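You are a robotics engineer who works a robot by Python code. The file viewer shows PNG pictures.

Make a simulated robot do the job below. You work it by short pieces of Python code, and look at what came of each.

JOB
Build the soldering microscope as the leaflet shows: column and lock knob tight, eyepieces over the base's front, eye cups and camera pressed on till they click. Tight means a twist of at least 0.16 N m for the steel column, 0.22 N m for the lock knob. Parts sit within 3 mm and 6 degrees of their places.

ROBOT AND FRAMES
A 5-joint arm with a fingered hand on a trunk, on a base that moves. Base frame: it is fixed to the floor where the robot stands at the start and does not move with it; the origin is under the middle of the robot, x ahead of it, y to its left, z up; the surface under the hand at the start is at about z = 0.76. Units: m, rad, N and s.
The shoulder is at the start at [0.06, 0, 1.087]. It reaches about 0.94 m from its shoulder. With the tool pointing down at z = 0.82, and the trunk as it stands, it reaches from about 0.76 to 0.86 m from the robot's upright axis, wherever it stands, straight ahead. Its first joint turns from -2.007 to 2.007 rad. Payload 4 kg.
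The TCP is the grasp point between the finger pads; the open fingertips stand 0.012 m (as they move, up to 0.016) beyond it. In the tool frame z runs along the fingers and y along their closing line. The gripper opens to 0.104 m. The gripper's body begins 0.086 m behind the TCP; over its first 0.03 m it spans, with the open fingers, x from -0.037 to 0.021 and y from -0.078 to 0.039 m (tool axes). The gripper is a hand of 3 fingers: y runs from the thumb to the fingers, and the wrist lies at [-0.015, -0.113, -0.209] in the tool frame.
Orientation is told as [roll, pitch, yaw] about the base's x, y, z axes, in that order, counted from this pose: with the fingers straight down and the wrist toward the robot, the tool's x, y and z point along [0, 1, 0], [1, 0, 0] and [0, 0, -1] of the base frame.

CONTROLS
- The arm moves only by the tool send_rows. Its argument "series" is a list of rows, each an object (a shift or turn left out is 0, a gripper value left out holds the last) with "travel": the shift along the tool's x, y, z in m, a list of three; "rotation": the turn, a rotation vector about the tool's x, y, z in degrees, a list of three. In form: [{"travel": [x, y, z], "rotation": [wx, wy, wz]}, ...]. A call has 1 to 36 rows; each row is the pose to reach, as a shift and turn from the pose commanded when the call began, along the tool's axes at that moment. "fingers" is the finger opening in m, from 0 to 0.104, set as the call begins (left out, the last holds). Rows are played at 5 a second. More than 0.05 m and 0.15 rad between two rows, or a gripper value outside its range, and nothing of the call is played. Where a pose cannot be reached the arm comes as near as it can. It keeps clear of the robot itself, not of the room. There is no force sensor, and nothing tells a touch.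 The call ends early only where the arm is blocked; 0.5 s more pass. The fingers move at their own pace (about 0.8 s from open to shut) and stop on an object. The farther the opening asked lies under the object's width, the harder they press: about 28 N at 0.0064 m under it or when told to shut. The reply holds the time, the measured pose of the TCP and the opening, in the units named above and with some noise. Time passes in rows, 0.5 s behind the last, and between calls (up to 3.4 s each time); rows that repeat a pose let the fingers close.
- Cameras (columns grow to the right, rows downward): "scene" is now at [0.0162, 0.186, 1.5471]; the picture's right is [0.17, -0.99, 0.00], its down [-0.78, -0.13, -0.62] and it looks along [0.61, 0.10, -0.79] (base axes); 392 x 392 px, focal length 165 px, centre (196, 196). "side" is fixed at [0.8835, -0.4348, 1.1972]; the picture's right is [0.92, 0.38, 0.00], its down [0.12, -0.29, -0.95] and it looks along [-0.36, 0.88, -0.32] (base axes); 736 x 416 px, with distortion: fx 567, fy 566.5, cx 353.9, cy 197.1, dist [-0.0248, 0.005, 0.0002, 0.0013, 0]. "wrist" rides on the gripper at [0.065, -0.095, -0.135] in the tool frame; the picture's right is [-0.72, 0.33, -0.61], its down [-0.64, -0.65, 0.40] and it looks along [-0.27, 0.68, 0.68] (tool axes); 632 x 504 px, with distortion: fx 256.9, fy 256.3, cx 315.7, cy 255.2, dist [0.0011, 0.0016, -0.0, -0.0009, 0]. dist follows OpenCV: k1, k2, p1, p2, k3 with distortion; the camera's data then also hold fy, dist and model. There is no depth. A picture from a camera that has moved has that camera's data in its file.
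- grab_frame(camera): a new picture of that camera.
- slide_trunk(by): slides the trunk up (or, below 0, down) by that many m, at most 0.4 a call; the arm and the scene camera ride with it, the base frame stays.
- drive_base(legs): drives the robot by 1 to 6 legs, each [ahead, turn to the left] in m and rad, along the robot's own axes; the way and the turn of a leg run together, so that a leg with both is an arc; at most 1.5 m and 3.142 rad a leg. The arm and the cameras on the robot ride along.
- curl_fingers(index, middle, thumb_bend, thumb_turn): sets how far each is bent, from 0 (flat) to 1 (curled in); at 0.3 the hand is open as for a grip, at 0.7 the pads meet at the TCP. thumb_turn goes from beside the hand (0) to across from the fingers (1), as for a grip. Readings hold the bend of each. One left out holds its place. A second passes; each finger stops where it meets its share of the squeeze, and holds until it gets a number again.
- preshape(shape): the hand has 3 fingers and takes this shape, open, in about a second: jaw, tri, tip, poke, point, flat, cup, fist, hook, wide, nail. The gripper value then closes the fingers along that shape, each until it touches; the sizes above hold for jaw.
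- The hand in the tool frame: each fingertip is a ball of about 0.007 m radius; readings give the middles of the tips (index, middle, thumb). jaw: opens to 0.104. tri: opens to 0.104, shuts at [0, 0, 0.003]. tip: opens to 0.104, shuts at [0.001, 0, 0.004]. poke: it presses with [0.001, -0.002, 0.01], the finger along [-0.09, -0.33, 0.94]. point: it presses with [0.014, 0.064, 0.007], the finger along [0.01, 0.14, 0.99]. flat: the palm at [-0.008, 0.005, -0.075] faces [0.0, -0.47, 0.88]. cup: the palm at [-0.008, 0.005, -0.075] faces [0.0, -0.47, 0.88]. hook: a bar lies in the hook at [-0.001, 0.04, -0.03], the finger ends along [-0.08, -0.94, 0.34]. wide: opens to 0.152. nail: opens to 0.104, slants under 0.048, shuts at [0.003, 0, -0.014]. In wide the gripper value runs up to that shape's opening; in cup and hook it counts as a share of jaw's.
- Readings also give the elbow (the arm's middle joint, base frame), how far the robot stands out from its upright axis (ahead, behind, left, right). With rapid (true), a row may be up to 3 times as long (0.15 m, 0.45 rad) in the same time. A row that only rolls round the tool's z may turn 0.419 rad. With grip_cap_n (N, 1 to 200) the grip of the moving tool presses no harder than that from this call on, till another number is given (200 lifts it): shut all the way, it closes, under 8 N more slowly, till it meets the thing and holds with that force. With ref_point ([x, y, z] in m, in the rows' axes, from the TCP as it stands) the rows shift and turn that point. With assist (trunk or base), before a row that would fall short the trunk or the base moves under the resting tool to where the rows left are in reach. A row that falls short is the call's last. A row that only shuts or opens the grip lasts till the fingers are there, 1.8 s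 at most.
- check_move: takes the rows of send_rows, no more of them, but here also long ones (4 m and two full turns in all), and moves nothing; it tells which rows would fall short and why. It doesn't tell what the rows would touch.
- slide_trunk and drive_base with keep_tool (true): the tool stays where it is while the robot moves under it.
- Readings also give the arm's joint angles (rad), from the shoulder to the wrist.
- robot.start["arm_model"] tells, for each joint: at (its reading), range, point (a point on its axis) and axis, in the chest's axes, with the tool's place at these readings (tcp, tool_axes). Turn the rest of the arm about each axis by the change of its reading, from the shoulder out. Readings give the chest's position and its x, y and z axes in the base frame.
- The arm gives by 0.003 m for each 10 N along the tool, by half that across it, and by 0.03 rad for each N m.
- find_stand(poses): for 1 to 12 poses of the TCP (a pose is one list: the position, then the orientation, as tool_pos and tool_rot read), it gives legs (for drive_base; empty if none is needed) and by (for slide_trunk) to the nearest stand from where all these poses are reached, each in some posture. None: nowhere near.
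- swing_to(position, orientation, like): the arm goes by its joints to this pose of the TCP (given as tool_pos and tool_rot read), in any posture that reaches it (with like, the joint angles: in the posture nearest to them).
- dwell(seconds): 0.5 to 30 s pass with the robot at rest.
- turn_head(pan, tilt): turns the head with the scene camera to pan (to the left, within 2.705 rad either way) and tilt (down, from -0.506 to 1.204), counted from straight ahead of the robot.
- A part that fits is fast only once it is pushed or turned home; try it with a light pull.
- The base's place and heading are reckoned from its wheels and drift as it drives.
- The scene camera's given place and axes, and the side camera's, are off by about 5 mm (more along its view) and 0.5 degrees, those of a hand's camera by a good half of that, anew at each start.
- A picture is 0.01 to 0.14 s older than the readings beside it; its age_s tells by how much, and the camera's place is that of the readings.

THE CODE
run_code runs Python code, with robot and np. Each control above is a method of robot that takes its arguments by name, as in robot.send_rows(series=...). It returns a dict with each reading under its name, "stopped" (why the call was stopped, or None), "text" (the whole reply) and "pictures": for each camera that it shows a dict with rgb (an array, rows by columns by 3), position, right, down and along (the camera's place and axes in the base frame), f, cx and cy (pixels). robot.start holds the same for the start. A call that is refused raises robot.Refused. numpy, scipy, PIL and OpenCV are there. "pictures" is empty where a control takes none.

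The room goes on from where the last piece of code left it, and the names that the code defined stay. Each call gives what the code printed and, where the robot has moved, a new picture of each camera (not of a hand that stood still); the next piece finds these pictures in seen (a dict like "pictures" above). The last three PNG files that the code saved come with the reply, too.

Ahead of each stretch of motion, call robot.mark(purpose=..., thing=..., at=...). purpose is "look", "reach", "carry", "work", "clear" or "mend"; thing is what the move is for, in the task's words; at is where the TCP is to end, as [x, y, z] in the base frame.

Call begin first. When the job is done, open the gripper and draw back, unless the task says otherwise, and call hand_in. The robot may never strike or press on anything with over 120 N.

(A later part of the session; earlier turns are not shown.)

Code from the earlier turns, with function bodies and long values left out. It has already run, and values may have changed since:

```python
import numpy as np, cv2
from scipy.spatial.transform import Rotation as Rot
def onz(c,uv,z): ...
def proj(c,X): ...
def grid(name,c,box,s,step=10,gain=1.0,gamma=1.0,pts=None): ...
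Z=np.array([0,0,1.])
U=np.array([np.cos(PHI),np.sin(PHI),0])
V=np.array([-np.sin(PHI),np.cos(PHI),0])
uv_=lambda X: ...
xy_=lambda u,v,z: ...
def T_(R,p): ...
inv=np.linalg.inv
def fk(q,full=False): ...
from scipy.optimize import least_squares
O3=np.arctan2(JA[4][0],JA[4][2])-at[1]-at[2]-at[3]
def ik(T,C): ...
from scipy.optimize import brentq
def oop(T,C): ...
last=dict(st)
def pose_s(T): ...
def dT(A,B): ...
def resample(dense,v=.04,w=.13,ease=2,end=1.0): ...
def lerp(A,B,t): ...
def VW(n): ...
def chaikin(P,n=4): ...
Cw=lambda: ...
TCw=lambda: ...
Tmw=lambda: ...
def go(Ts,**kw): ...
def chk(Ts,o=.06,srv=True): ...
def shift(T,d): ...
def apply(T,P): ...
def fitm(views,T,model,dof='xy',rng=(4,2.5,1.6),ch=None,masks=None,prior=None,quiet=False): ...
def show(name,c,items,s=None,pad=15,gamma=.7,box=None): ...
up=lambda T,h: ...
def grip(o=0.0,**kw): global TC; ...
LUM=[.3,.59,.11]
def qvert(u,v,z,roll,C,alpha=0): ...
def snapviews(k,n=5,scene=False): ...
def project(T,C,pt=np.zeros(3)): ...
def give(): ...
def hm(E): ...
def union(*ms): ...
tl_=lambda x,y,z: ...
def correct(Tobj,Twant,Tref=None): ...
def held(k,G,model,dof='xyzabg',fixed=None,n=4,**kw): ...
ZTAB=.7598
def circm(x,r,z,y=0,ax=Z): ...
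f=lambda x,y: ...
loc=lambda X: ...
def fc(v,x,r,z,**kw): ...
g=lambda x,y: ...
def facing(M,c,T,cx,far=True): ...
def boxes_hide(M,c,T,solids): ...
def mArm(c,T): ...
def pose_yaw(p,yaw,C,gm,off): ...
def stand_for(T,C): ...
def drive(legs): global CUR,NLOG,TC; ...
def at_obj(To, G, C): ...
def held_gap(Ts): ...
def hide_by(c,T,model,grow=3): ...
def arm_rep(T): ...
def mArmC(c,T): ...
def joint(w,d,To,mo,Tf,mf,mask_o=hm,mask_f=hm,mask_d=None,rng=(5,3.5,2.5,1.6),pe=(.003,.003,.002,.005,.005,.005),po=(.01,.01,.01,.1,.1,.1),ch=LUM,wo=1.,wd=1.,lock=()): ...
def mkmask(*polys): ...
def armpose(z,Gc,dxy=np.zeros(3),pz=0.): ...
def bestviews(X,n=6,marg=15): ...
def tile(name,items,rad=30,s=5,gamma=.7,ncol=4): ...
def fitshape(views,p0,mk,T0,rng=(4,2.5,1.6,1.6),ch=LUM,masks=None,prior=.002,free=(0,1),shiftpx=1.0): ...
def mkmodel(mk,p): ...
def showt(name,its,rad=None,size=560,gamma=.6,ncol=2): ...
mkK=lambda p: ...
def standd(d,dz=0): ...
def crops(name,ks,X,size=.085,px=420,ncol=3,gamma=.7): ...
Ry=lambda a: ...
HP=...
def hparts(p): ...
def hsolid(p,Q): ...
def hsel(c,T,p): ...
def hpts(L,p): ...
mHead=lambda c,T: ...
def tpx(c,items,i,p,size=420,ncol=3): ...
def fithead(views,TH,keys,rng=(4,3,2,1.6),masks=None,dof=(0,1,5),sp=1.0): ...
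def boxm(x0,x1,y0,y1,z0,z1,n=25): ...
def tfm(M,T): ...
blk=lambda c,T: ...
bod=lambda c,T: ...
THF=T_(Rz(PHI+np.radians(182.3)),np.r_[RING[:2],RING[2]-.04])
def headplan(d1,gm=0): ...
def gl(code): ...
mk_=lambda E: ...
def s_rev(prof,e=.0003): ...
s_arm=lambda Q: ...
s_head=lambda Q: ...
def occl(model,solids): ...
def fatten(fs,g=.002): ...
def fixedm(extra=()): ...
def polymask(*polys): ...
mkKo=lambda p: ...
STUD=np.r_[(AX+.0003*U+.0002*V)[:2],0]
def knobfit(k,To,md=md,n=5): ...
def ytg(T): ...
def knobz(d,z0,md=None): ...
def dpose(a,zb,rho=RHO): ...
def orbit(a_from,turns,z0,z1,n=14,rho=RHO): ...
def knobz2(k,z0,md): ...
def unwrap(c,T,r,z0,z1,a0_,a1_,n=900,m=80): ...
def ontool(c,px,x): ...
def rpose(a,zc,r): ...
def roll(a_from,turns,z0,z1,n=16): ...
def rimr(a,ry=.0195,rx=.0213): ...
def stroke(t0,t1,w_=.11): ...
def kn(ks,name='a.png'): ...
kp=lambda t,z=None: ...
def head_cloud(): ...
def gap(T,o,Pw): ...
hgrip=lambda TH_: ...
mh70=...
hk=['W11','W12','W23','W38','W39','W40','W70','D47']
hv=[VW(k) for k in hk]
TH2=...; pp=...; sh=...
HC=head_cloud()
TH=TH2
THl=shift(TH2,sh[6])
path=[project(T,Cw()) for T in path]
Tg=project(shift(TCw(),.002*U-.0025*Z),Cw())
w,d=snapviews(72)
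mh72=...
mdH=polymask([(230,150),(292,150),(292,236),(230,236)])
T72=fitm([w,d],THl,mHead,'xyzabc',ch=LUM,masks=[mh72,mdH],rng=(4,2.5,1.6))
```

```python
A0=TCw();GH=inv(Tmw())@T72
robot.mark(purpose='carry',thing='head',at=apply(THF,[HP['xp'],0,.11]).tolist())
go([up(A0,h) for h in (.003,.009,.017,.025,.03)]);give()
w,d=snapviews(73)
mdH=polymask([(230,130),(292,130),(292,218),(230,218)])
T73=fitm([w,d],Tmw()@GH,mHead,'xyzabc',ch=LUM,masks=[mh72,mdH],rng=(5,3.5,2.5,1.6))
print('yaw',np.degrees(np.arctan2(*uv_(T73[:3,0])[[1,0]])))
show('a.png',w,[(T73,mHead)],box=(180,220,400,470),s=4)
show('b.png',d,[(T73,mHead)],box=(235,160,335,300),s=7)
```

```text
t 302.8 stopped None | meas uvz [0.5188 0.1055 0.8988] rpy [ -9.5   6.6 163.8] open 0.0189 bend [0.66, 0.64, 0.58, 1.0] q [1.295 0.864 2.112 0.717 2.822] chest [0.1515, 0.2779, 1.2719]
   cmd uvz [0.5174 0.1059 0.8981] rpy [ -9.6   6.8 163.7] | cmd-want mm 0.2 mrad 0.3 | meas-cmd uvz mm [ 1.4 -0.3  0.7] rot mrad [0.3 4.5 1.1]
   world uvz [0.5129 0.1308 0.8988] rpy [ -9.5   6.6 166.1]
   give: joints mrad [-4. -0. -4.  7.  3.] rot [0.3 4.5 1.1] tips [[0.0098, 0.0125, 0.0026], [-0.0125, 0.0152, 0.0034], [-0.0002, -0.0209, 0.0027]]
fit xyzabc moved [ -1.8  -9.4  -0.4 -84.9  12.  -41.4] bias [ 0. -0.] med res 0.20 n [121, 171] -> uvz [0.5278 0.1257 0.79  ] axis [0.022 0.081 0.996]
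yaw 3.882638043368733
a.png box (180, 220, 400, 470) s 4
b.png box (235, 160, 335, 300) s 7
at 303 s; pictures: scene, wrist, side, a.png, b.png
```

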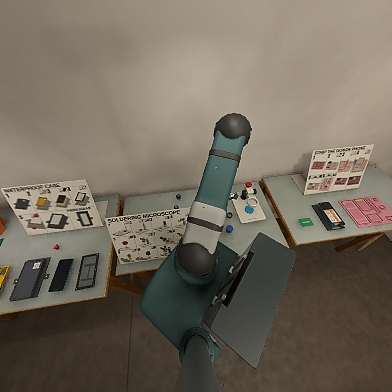

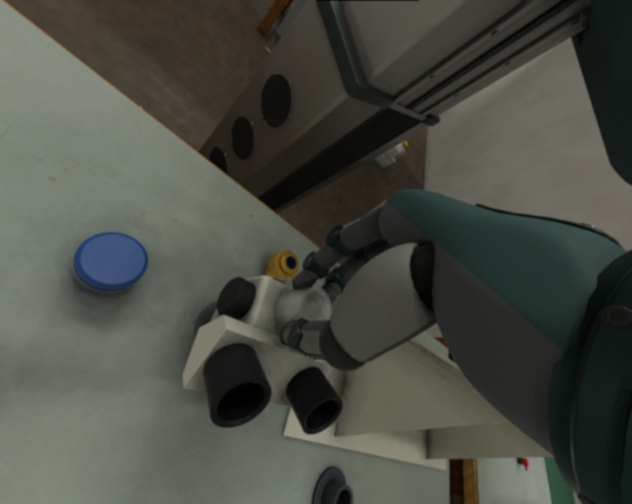

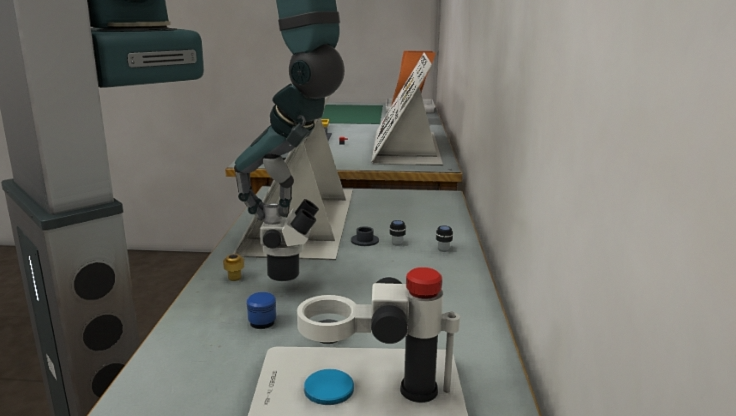

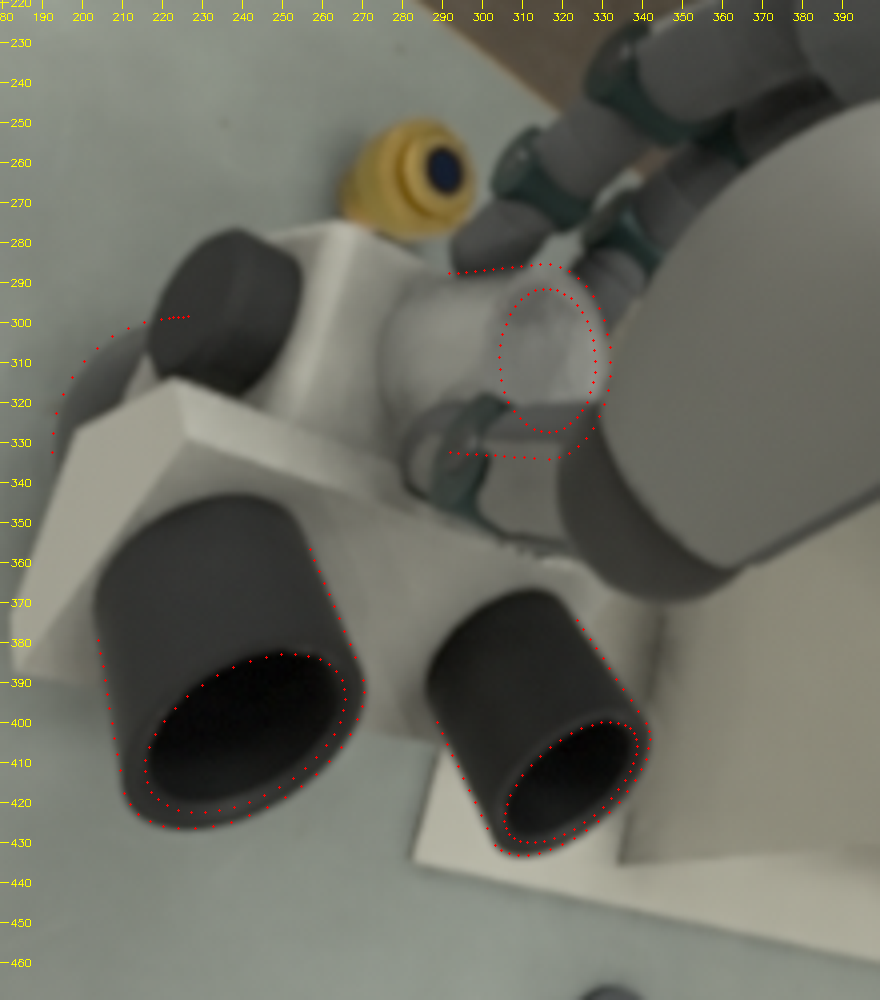

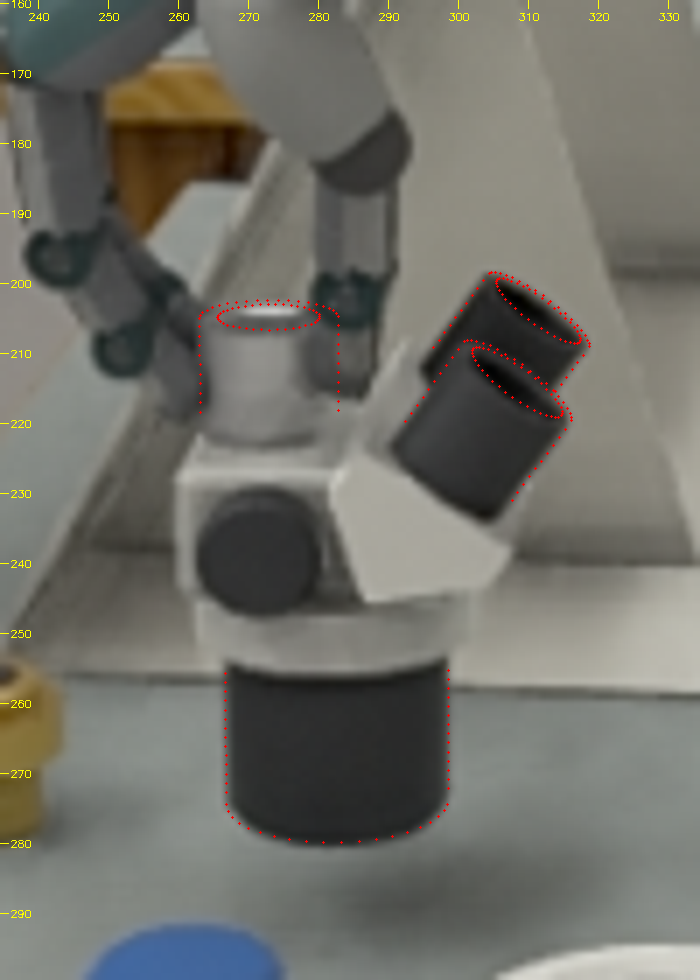

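```python
w,d=snapviews(74)
T74=fitm([w,d],T73,mHead,'xyzabc',ch=LUM,masks=[mh72,mdH],rng=(2.5,1.6))
GH=inv(Tmw())@T74;print('head up in tool',np.round(GH[:3,2],3),'gravity in tool',np.round(-Tmw()[2,:3],3),'x',np.round(GH[:3,0],3))
# where to place: upright, and as it hangs
for f_ in (1,.5,0):
    Rg=Rot.from_matrix(Rot.align_vectors([Z],[T74[:3,2]])[0].as_matrix()).as_rotvec()
    Gx=inv(Tmw())@T_(Rot.from_rotvec(Rg*(1-f_)).as_matrix()@T74[:3,:3],T74[:3,3])
    d2=brentq(lambda d_:oop(THF@inv(Gx),standd(d_)),-.5,.2);print(f_,'back %.3f'%d2,np.round(ytg(THF@inv(Gx)),2))
```

```text
fit xyzabc moved [ 0.2  0.  -0.1  0.4 -1.9 -0.4] bias [ 0. -0.] med res 0.20 n [122, 170] -> uvz [0.528  0.1258 0.7899] axis [0.02  0.081 0.997]
head up in tool [-0.245 -0.114 -0.963] gravity in tool [0.164 0.114 0.98 ] x [-0.278 -0.943  0.183]
1 back -0.090 [-0.28 -0.25  0.11]
0.5 back -0.132 [-0.28 -0.21  0.11]
0 back -0.178 [-0.27 -0.17  0.11]
at 303 s; pictures: none, as the robot has not moved
```

```python
from scipy.optimize import minimize_scalar
BK=-.092;C2=standd(BK)
Thov=project(up(THF,.062)@inv(GH),C2);qe=ik(Thov,C2)[0];Te=Cw()@fk(qe);print(np.round(qe,2),pose_s(Te),'head bottom',np.round(uv_((Te@GH)[:3,3]),3))
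A0=TCw();q0=ik(A0,Cw())[0];g0=-A0[2,:3]
alpha_of=lambda q:np.pi-O3-q[1]-q[2]-q[3]
print(alpha_of(q0),alpha_of(qe))
def gtool(roll,al): return -fk(np.array([0,1.,1.,np.pi-al-O3-2.,roll]))[2,:3]
def best_al(roll): return minimize_scalar(lambda a:((gtool(roll,a)-g0)**2*[7,1,0]).sum(),bounds=(-.8,.8),method='bounded').x
p0=uv_(A0[:3,3]);pe=uv_(Te[:3,3])
ctrl=np.array([p0,p0+[0,0,.06],[.53,.11,1.03],[.60,.04,1.05],[.67,-.03,1.04],pe+[0,0,.02],pe])
Pp=np.array(chaikin(list(ctrl),4));sL=np.r_[0,np.linalg.norm(np.diff(Pp,axis=0),axis=1).cumsum()];sL/=sL[-1]
sm=lambda x:np.clip(x,0,1)**2*(3-2*np.clip(x,0,1))
dense=[];info=[]
for s_ in np.linspace(0,1,90):
    p_=[np.interp(s_,sL,Pp[:,k]) for k in range(3)];f_=sm((s_-.06)/.9);ro=q0[4]+(qe[4]-q0[4])*f_
    al=best_al(ro)+(alpha_of(q0)-best_al(q0[4]))*(1-f_)+(alpha_of(qe)-best_al(qe[4]))*f_
    q=qvert(*p_,ro,Cw(),al);T=Cw()@fk(q);dense.append(T);info.append(np.r_[ro,al,-T[2,:3]])
print(np.round(np.array(info)[::8],2))
HCF=np.vstack([HC,[[.03*np.cos(a),.03*np.sin(a),z] for a in np.linspace(0,6.3,16) for z in (0,.02,.04,.06)],[[-.02,.04,.07],[-.02,-.04,.07],[.05,.048,.075],[.05,-.048,.075]]])
HELD=(apply(GH,HCF[::7]),np.full(len(HCF[::7]),.004))
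path=resample(dense,v=.03,w=.135,ease=2);chk(path,.02)
print('low',[round(apply(T@GH,HCF)[:,2].min(),3) for T in path[::2]]);print('to knob',[round(np.linalg.norm(apply(T@GH,HCF)-(STUD+[0,0,.915]),axis=1).min(),3) for T in path[::2]])
```

```text
[ 1.44  0.7   1.87 -0.   -0.46] uvz [ 0.7141 -0.0723  1.0105] rpy [-14.2   6.5 -16. ] head bottom [ 0.697 -0.076  0.902]
-0.5480250848165409 0.5782415317836151
[[ 2.82 -0.55  0.17  0.12  0.98]
 [ 2.81 -0.54  0.17  0.13  0.98]
 [ 2.66 -0.44  0.2   0.24  0.95]
 [ 2.37 -0.29  0.2   0.41  0.89]
 [ 1.97 -0.18  0.17  0.54  0.83]
 [ 1.51 -0.12  0.12  0.6   0.79]
 [ 1.02 -0.1   0.08  0.64  0.76]
 [ 0.54 -0.05  0.03  0.64  0.77]
 [ 0.12  0.46 -0.05  0.19  0.98]
 [-0.22  0.7   0.14 -0.05  0.99]
 [-0.42  0.6   0.23  0.08  0.97]
 [-0.46  0.58  0.24  0.11  0.96]]
rows 32 leaflet 0.066 wall 0.101 oop 0.0008 limit 0.18 q4min 1.87
every row is in reach
low [np.float64(0.797), np.float64(0.846), np.float64(0.884), np.float64(0.911), np.float64(0.928), np.float64(0.937), np.float64(0.942), np.float64(0.946), np.float64(0.948), np.float64(0.948), np.float64(0.942), np.float64(0.934), np.float64(0.929), np.float64(0.924), np.float64(0.924), np.float64(0.912)]
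to knob [np.float64(0.277), np.float64(0.274), np.float64(0.278), np.float64(0.276), np.float64(0.269), np.float64(0.263), np.float64(0.256), np.float64(0.246), np.float64(0.236), np.float64(0.225), np.float64(0.202), np.float64(0.184), np.float64(0.154), np.float64(0.117), np.float64(0.083), np.float64(0.045)]
at 303 s; pictures: scene, wrist, side
```

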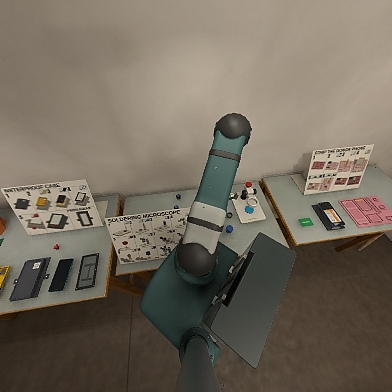

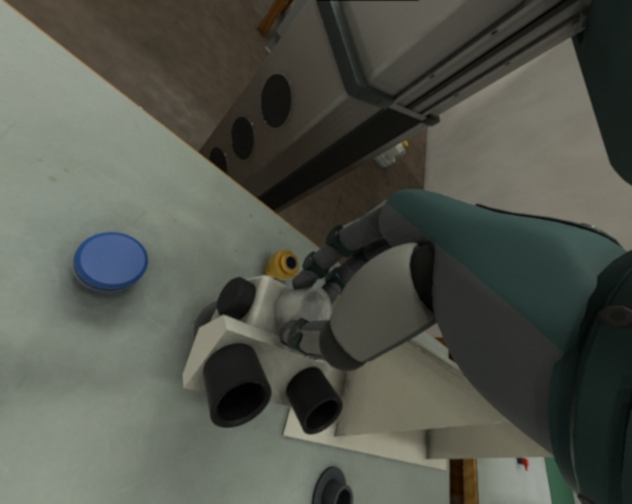

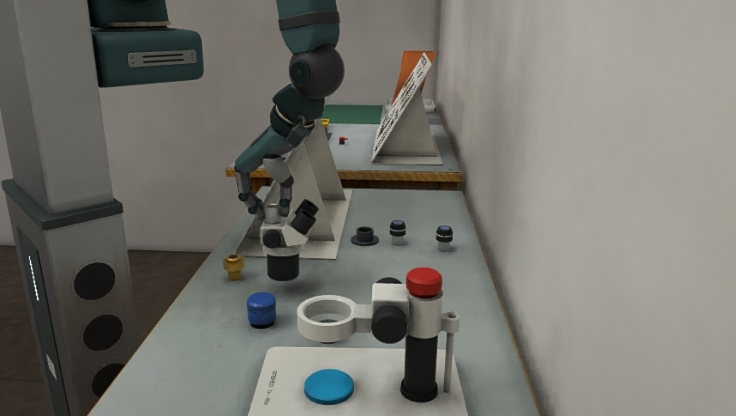

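```python
from scipy.interpolate import PchipInterpolator
Thov=project(up(THF,.083)@inv(GH),C2);qe=ik(Thov,C2)[0];Te=Cw()@fk(qe);pe=uv_(Te[:3,3])
alf=PchipInterpolator([qe[4],-.1,.2,.6,1.,1.5,2.,2.4,q0[4]],[alpha_of(qe),.47,.3,.08,-.03,-.1,-.18,-.31,alpha_of(q0)])
ctrl=np.array([p0,p0+[0,0,.06],[.53,.11,1.03],[.60,.04,1.055],[.67,-.03,1.05],pe])
Pp=np.array(chaikin(list(ctrl),4));sL=np.r_[0,np.linalg.norm(np.diff(Pp,axis=0),axis=1).cumsum()];sL/=sL[-1]
dense=[]
for s_ in np.linspace(0,1,90):
    f_=sm((s_-.06)/.94);ro=q0[4]+(qe[4]-q0[4])*f_
    dense.append(Cw()@fk(qvert(*[np.interp(s_,sL,Pp[:,k]) for k in range(3)],ro,Cw(),float(alf(ro)))))
path=resample(dense,v=.03,w=.125,ease=2);chk(path,.02);print(dT(path[-1],Te),dT(dense[0],A0))
print('low',[round(float(apply(T@GH,HCF)[:,2].min()),3) for T in path[::2]])
robot.mark(purpose='carry',thing='head',at=(THF@inv(GH))[:3,3].tolist())
go(path);give()
w,d=snapviews(75)
To=Tmw()@GH
show('a.png',w,[(To,mHead)],box=(150,220,400,470),s=4)
show('b.png',d,[(To,mHead)],pad=30)
```

```text
rows 31 leaflet 0.066 wall 0.101 oop 0.0002 limit 0.18 q4min 1.87
every row is in reach
(np.float64(1.2176264175478712e-12), 1.1305615606005452e-12) (np.float64(9.657009992244255e-14), 0.0005155847881515228)
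low [0.797, 0.847, 0.883, 0.91, 0.927, 0.938, 0.944, 0.948, 0.95, 0.95, 0.947, 0.943, 0.939, 0.936, 0.93, 0.923]
t 309.5 stopped None | meas uvz [ 0.7116 -0.1047  1.031 ] rpy [-13.8   6.8 -18.3] open 0.0 bend [0.72, 0.71, 0.7, 1.0] q [ 1.442  0.654  1.871  0.044 -0.456] chest [0.1513, 0.2779, 1.2719]
   cmd uvz [ 0.7117 -0.1056  1.0314] rpy [-14.2   6.5 -18.3] | cmd-want mm 0.1 mrad 0.2 | meas-cmd uvz mm [-0.1  0.9 -0.4] rot mrad [7.6 1.9 0.1]
   world uvz [ 0.714  -0.0715  1.031 ] rpy [-13.8   6.8 -15.9]
   give: joints mrad [-2. -0. -1.  7.  7.] rot [7.6 1.9 0.1] tips [[0.0074, -0.0012, 0.0029], [-0.0076, 0.0017, 0.003], [-0.0001, 0.0019, 0.001]]
a.png box (150, 220, 400, 470) s 4
b.png box (307, 117, 445, 290) s 5
at 309 s; pictures: scene, wrist, side, a.png, b.png
```

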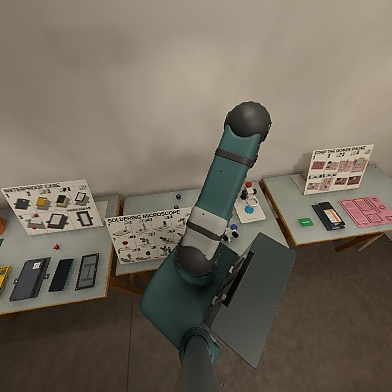

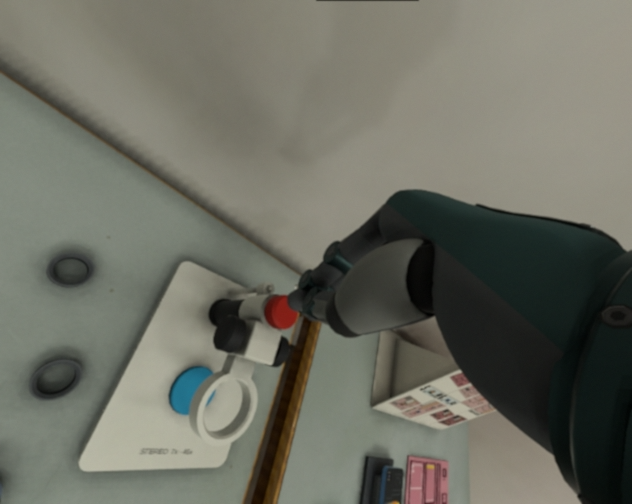

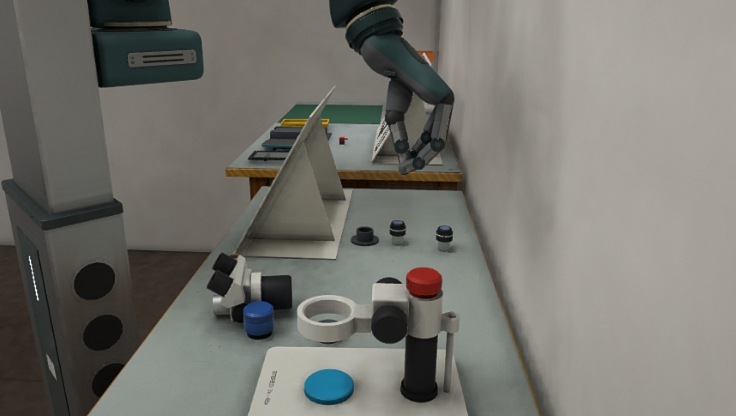

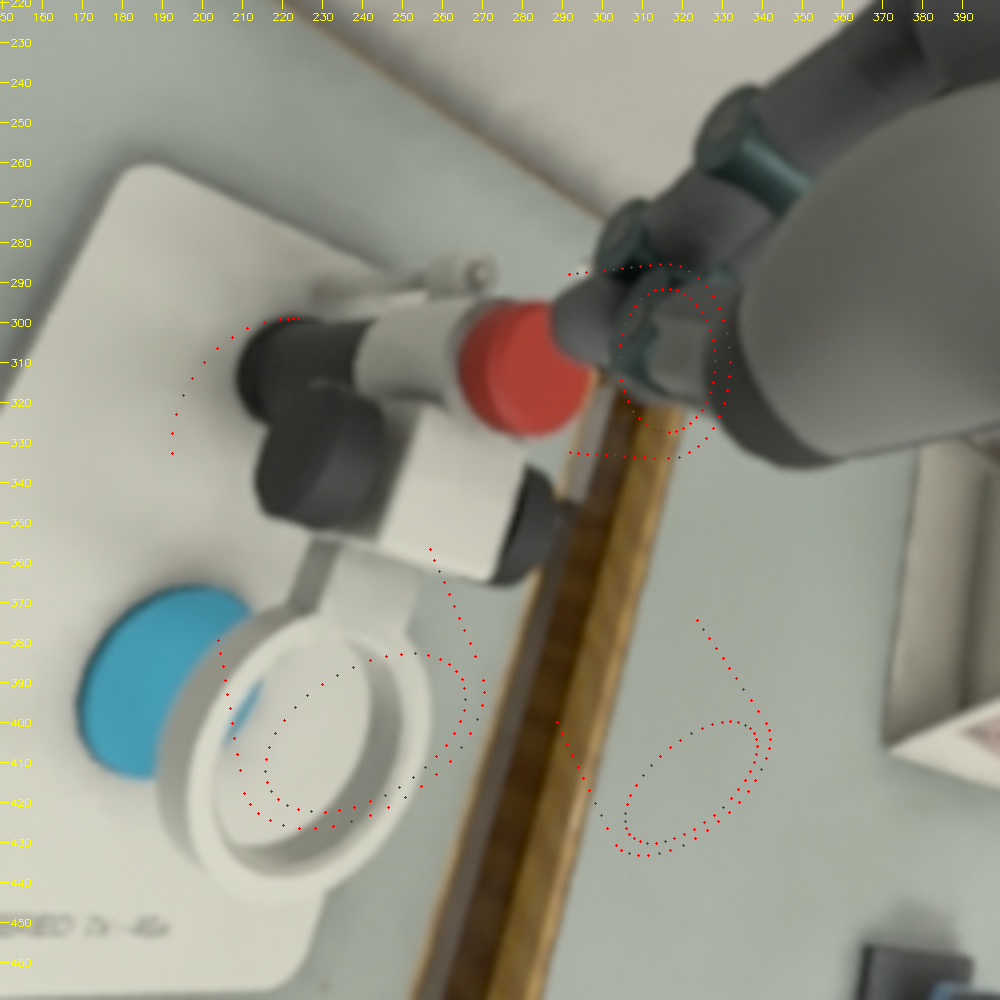

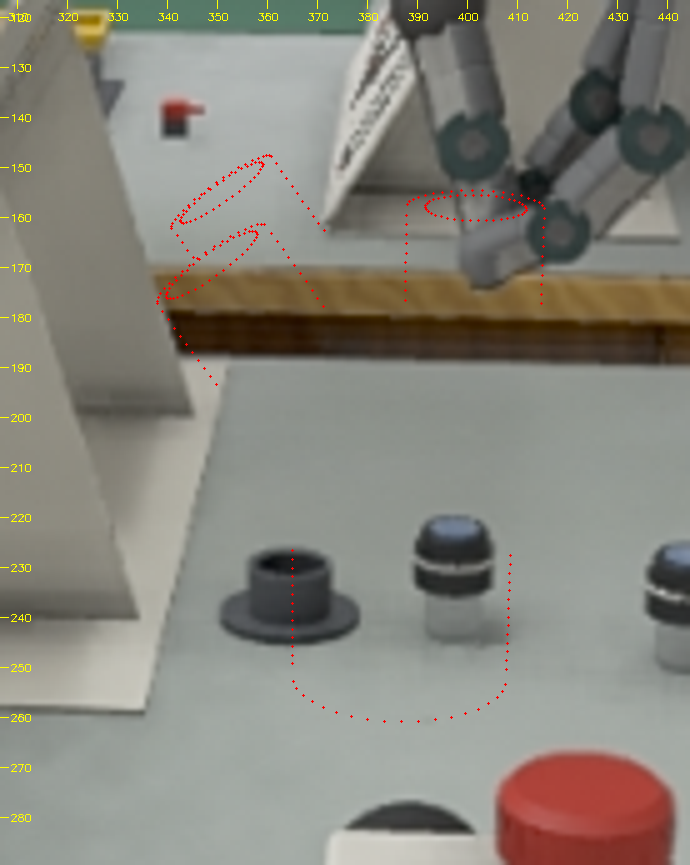

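```python
HELD=None
w,d=snapviews(76,8,scene=True)
grid('a.png',d,(180,230,330,360),7,10,gamma=.7)
s=VW('S76');grid('b.png',s,(190,170,290,270),10,10,gamma=.7)
grid('c.png',s,(0,0,392,392),3,50,gamma=.6)
```

```text
at 309 s; pictures: a.png, b.png, c.png
```

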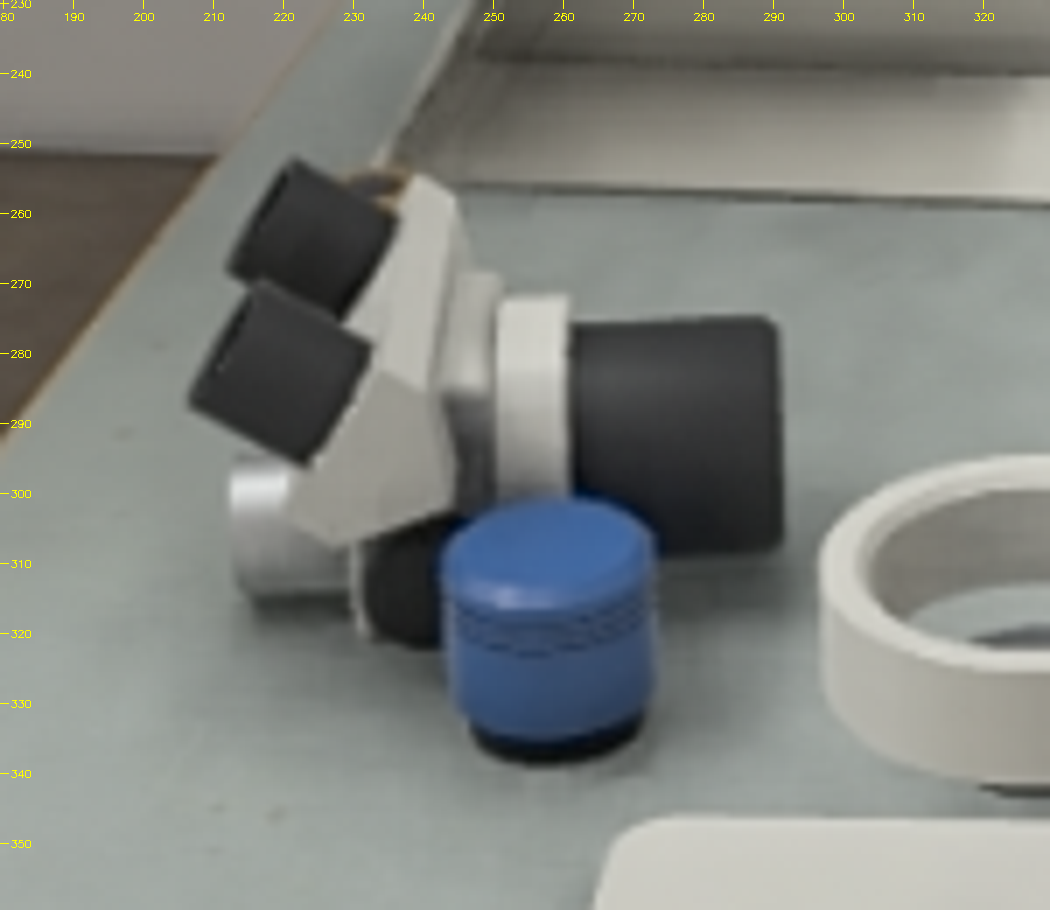

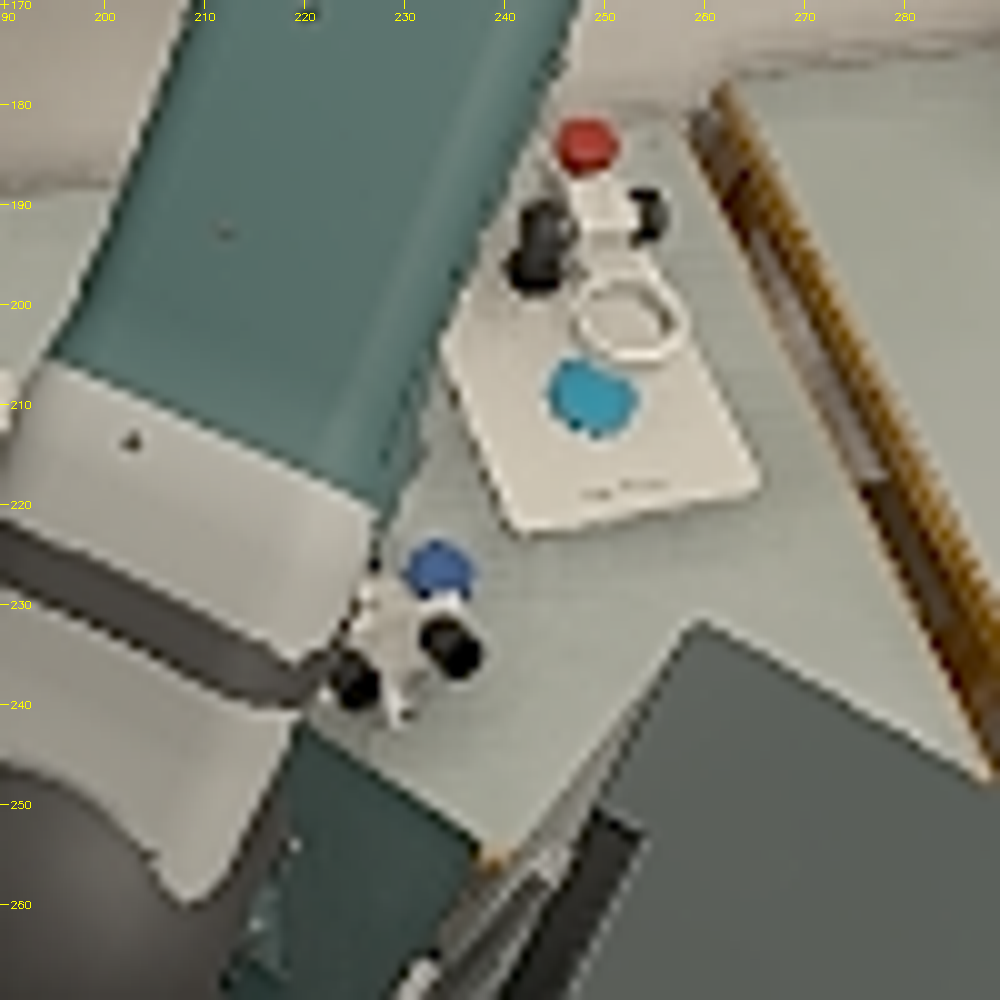

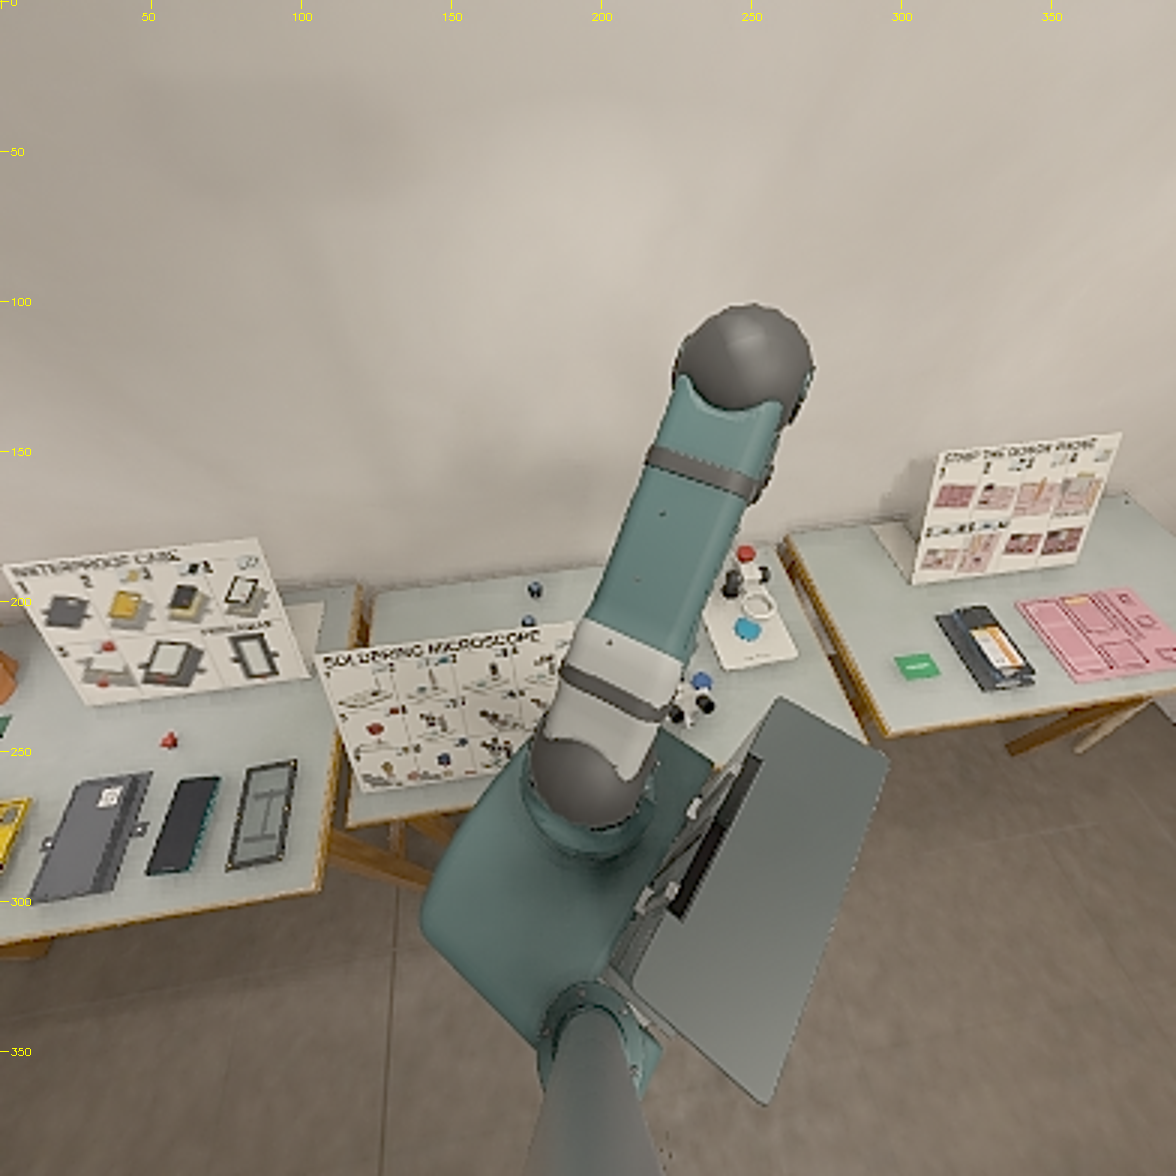

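```python
Rl=np.stack([Z,V,-U],1)
s=VW('S76');d=VW('D76')
X1=least_squares(lambda X:np.r_[proj(d,X[None]).reshape(-1)-[217,260.5],.5*(proj(s,X[None]).reshape(-1)-[225,238])],xy_(.44,.1,.83)).x
X2=least_squares(lambda X:np.r_[proj(d,X[None]).reshape(-1)-[211.5,278.5],.5*(proj(s,X[None]).reshape(-1)-[235,235])],xy_(.44,.05,.83)).x
print(np.round(uv_(X1),4),np.round(uv_(X2),4),np.linalg.norm(X1-X2))
Xb=onz(d,np.array([291,291.5]),ZTAB+.031);print(np.round(uv_(np.ravel(Xb)),4))
TL0=T_(Rl,np.ravel(Xb))
mdL=polymask([(241,299),(275,299),(275,340),(241,340)])
TL1=fitm([d],TL0,mHead,'xyc',ch=LUM,masks=[mdL],rng=(8,6,4,2.5))
TL1=fitm([d],TL1,mHead,'xyzabc',ch=LUM,masks=[mdL],rng=(2.5,1.6),prior=[.01,.01,.001,.02,.03,.2])
print('z_h az %.1f'%np.degrees(np.arctan2(*uv_(TL1[:3,2])[[1,0]])),np.round(uv_(TL1[:3,0]),3))
show('a.png',d,[(TL1,mHead),(TL1,blk),(TL1,bod)],box=(195,240,305,345),s=9)
```

```text
[0.4375 0.0765 0.8334] [0.4479 0.0161 0.8333] 0.061320475253136955
[0.5521 0.0654 0.7908]
fit xyc moved [ -0.9   0.4 181.4] bias [0.] med res 0.22 n [224] -> uvz [0.5512 0.0658 0.7908] axis [-0.984 -0.18   0.   ]
fit xyzabc moved [ 2.2 -5.8  3.2 -0.5 -3.4  1.5] bias [0.] med res 0.19 n [197] -> uvz [0.5534 0.0601 0.794 ] axis [-0.983 -0.182 -0.003]
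z_h az -169.5 [-0.003  0.     1.   ]
a.png box (195, 240, 305, 345) s 9
at 309 s; pictures: a.png
```

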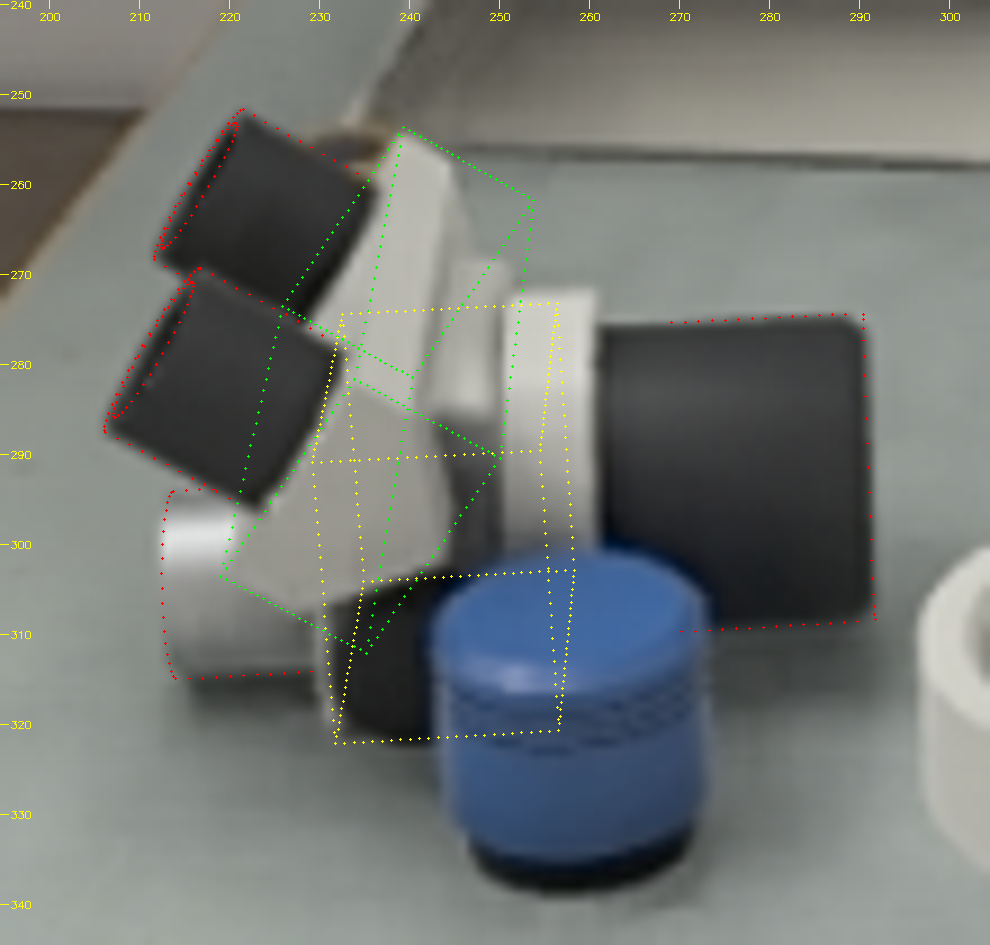

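```python
def onhead(c,T,px,y):
    s_=least_squares(lambda xz:proj(c,apply(T,np.r_[xz[0],y,xz[1]])[None]).reshape(-1)-px,[0,.07]);return np.round(1000*s_.x,1)
print('block end',[onhead(d,TL1,np.array(p_),-.048).tolist() for p_ in ((219.8,302.5),(233.8,282.3),(240.5,285.5),(244.5,295),(244.3,302),(227.5,307))])
D47=VW('D47')
print('upright',[onhead(D47,shift(TH,sh[7]),np.array(p_),-.048).tolist() for p_ in ((287.5,243.5),(308,256),(303,261.5),(289,263),(283,249))])
print('flange',[onhead(d,TL1,np.array(p_),-.028).tolist() for p_ in ((260.8,297),(250.3,297))],[onhead(d,TL1,np.array(p_),.012).tolist() for p_ in ((260.8,272),(251,272.3))])
print('body',[onhead(d,TL1,np.array(p_),-.027).tolist() for p_ in ((249.5,285.5),(231,321))],'knob',[onhead(d,TL1,np.array(p_),-.038).tolist() for p_ in ((231.5,312),(241,322))])
# blue camera
w70=VW('W70');w71=VW('W71');w73=VW('W73')
mkCam=lambda p:([(p[0],0),(p[0],p[1]),(p[2],p[1]),(p[2],p[3]),(p[4],p[5])],[])
TCm=T_(np.eye(3),xy_(.5153,.0262,ZTAB))
cv=[VW(k) for k in ('W70','W73','W11','D47','D61')]
pC,TCm,shc=fitshape(cv,[.017,.005,.02,.035,.018,.038],mkCam,TCm,rng=(4,3,2,1.6),shiftpx=1.5)
mCam=mkmodel(mkCam,pC)
TCm2=fitm([d],shift(TCm,-.02*V),mCam,'xyg',ch=[-1,0,1],rng=(6,4,2.5))
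TCm2=fitm([d],TCm2,mCam,'xy',ch=LUM,rng=(2,1.6))
showt('a.png',[(c,[(TCm,mCam)]) for c in cv]+[(d,[(TCm2,mCam)])],size=420,ncol=3)
```

```text
block end [[13.5, 99.5], [43.7, 78.0], [38.2, 69.1], [23.2, 64.6], [12.2, 65.6], [5.8, 89.4]]
upright [[12.1, 98.8], [42.5, 77.2], [34.6, 68.2], [13.2, 66.3], [4.9, 89.9]]
flange [[8.1, 43.6], [9.0, 58.6]] [[28.8, 44.2], [29.1, 58.7]]
body [[27.0, 58.7], [-29.0, 89.0]] knob [[-8.1, 85.8], [-25.3, 73.5]]
shape mm [17.   5.7 20.3 32.4 19.8 38.1] uvz [0.5157 0.0207 0.7598] px [-0.4 -0.4  0.1 -0.2 -0.4 -0.1  0.1 -1.7  0.1 -1.6] res 0.23
fit xyg moved [-0.   1.2] bias [-0.24] med res 0.29 n [155] -> uvz [0.5157 0.0019 0.7598] axis [0. 0. 1.]
fit xy moved [ 0.7 -4. ] bias [0.] med res 0.39 n [146] -> uvz [ 0.5164 -0.0021  0.7598] axis [0. 0. 1.]
at 309 s; pictures: a.png
```

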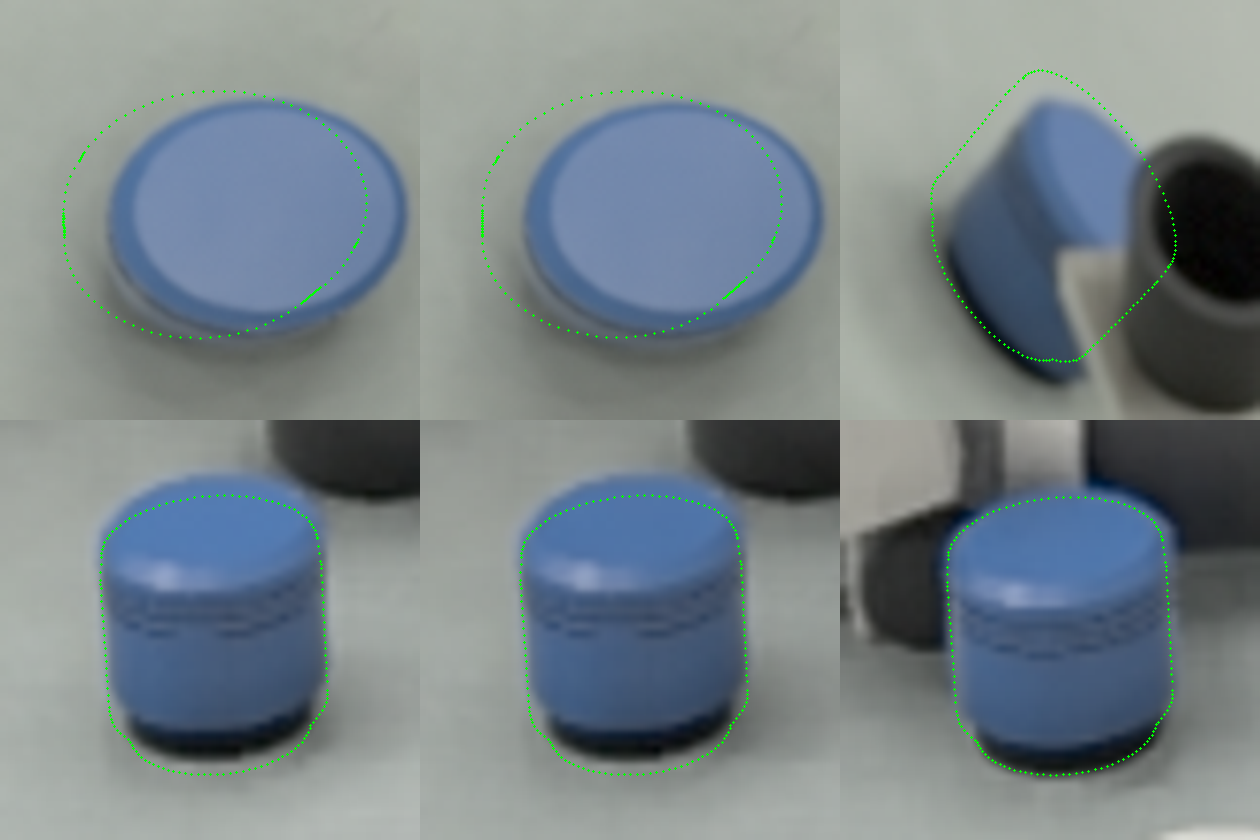

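```python
HP.update(hb=.044,hf=.0147)
TCm=T_(np.eye(3),xy_(.5153,.028,ZTAB));cv=[VW(k) for k in ('W70','W73','W72','D47','D61')]
mkCam=lambda p:([(p[0],0),(p[0],p[1]),(p[2],p[1]),(p[2],p[3]),(p[4],p[5])],[])
pC,TCm,shc=fitshape(cv,[.017,.007,.021,.038,.018,.041],mkCam,TCm,rng=(5,4,3,2,1.6),shiftpx=1.,prior=.0015)
mCam=mkmodel(mkCam,pC)
TCm2=fitm([d],shift(TCm,-.026*V),mCam,'xy',ch=LUM,rng=(4,3,2,1.6))
showt('a.png',[(c,[(TCm,mCam)]) for c in cv]+[(d,[(TCm2,mCam)])],size=420,ncol=3)
crops('b.png',['W70','W73','W12','D47','W23','W41'],xy_(.4355,.1657,.782),size=.03)
```

```text
shape mm [17.8  8.8 20.6 37.2 18.  40.8] uvz [0.5148 0.0261 0.7598] px [ 1.  -0.2  0.3  0.  -0.8 -0.3 -0.   0.1 -0.   0.1] res 0.13
fit xy moved [ 2.2 -2.1] bias [0.] med res 0.20 n [158] -> uvz [ 0.517  -0.002   0.7598] axis [0. 0. 1.]
at 309 s; pictures: a.png, b.png
```

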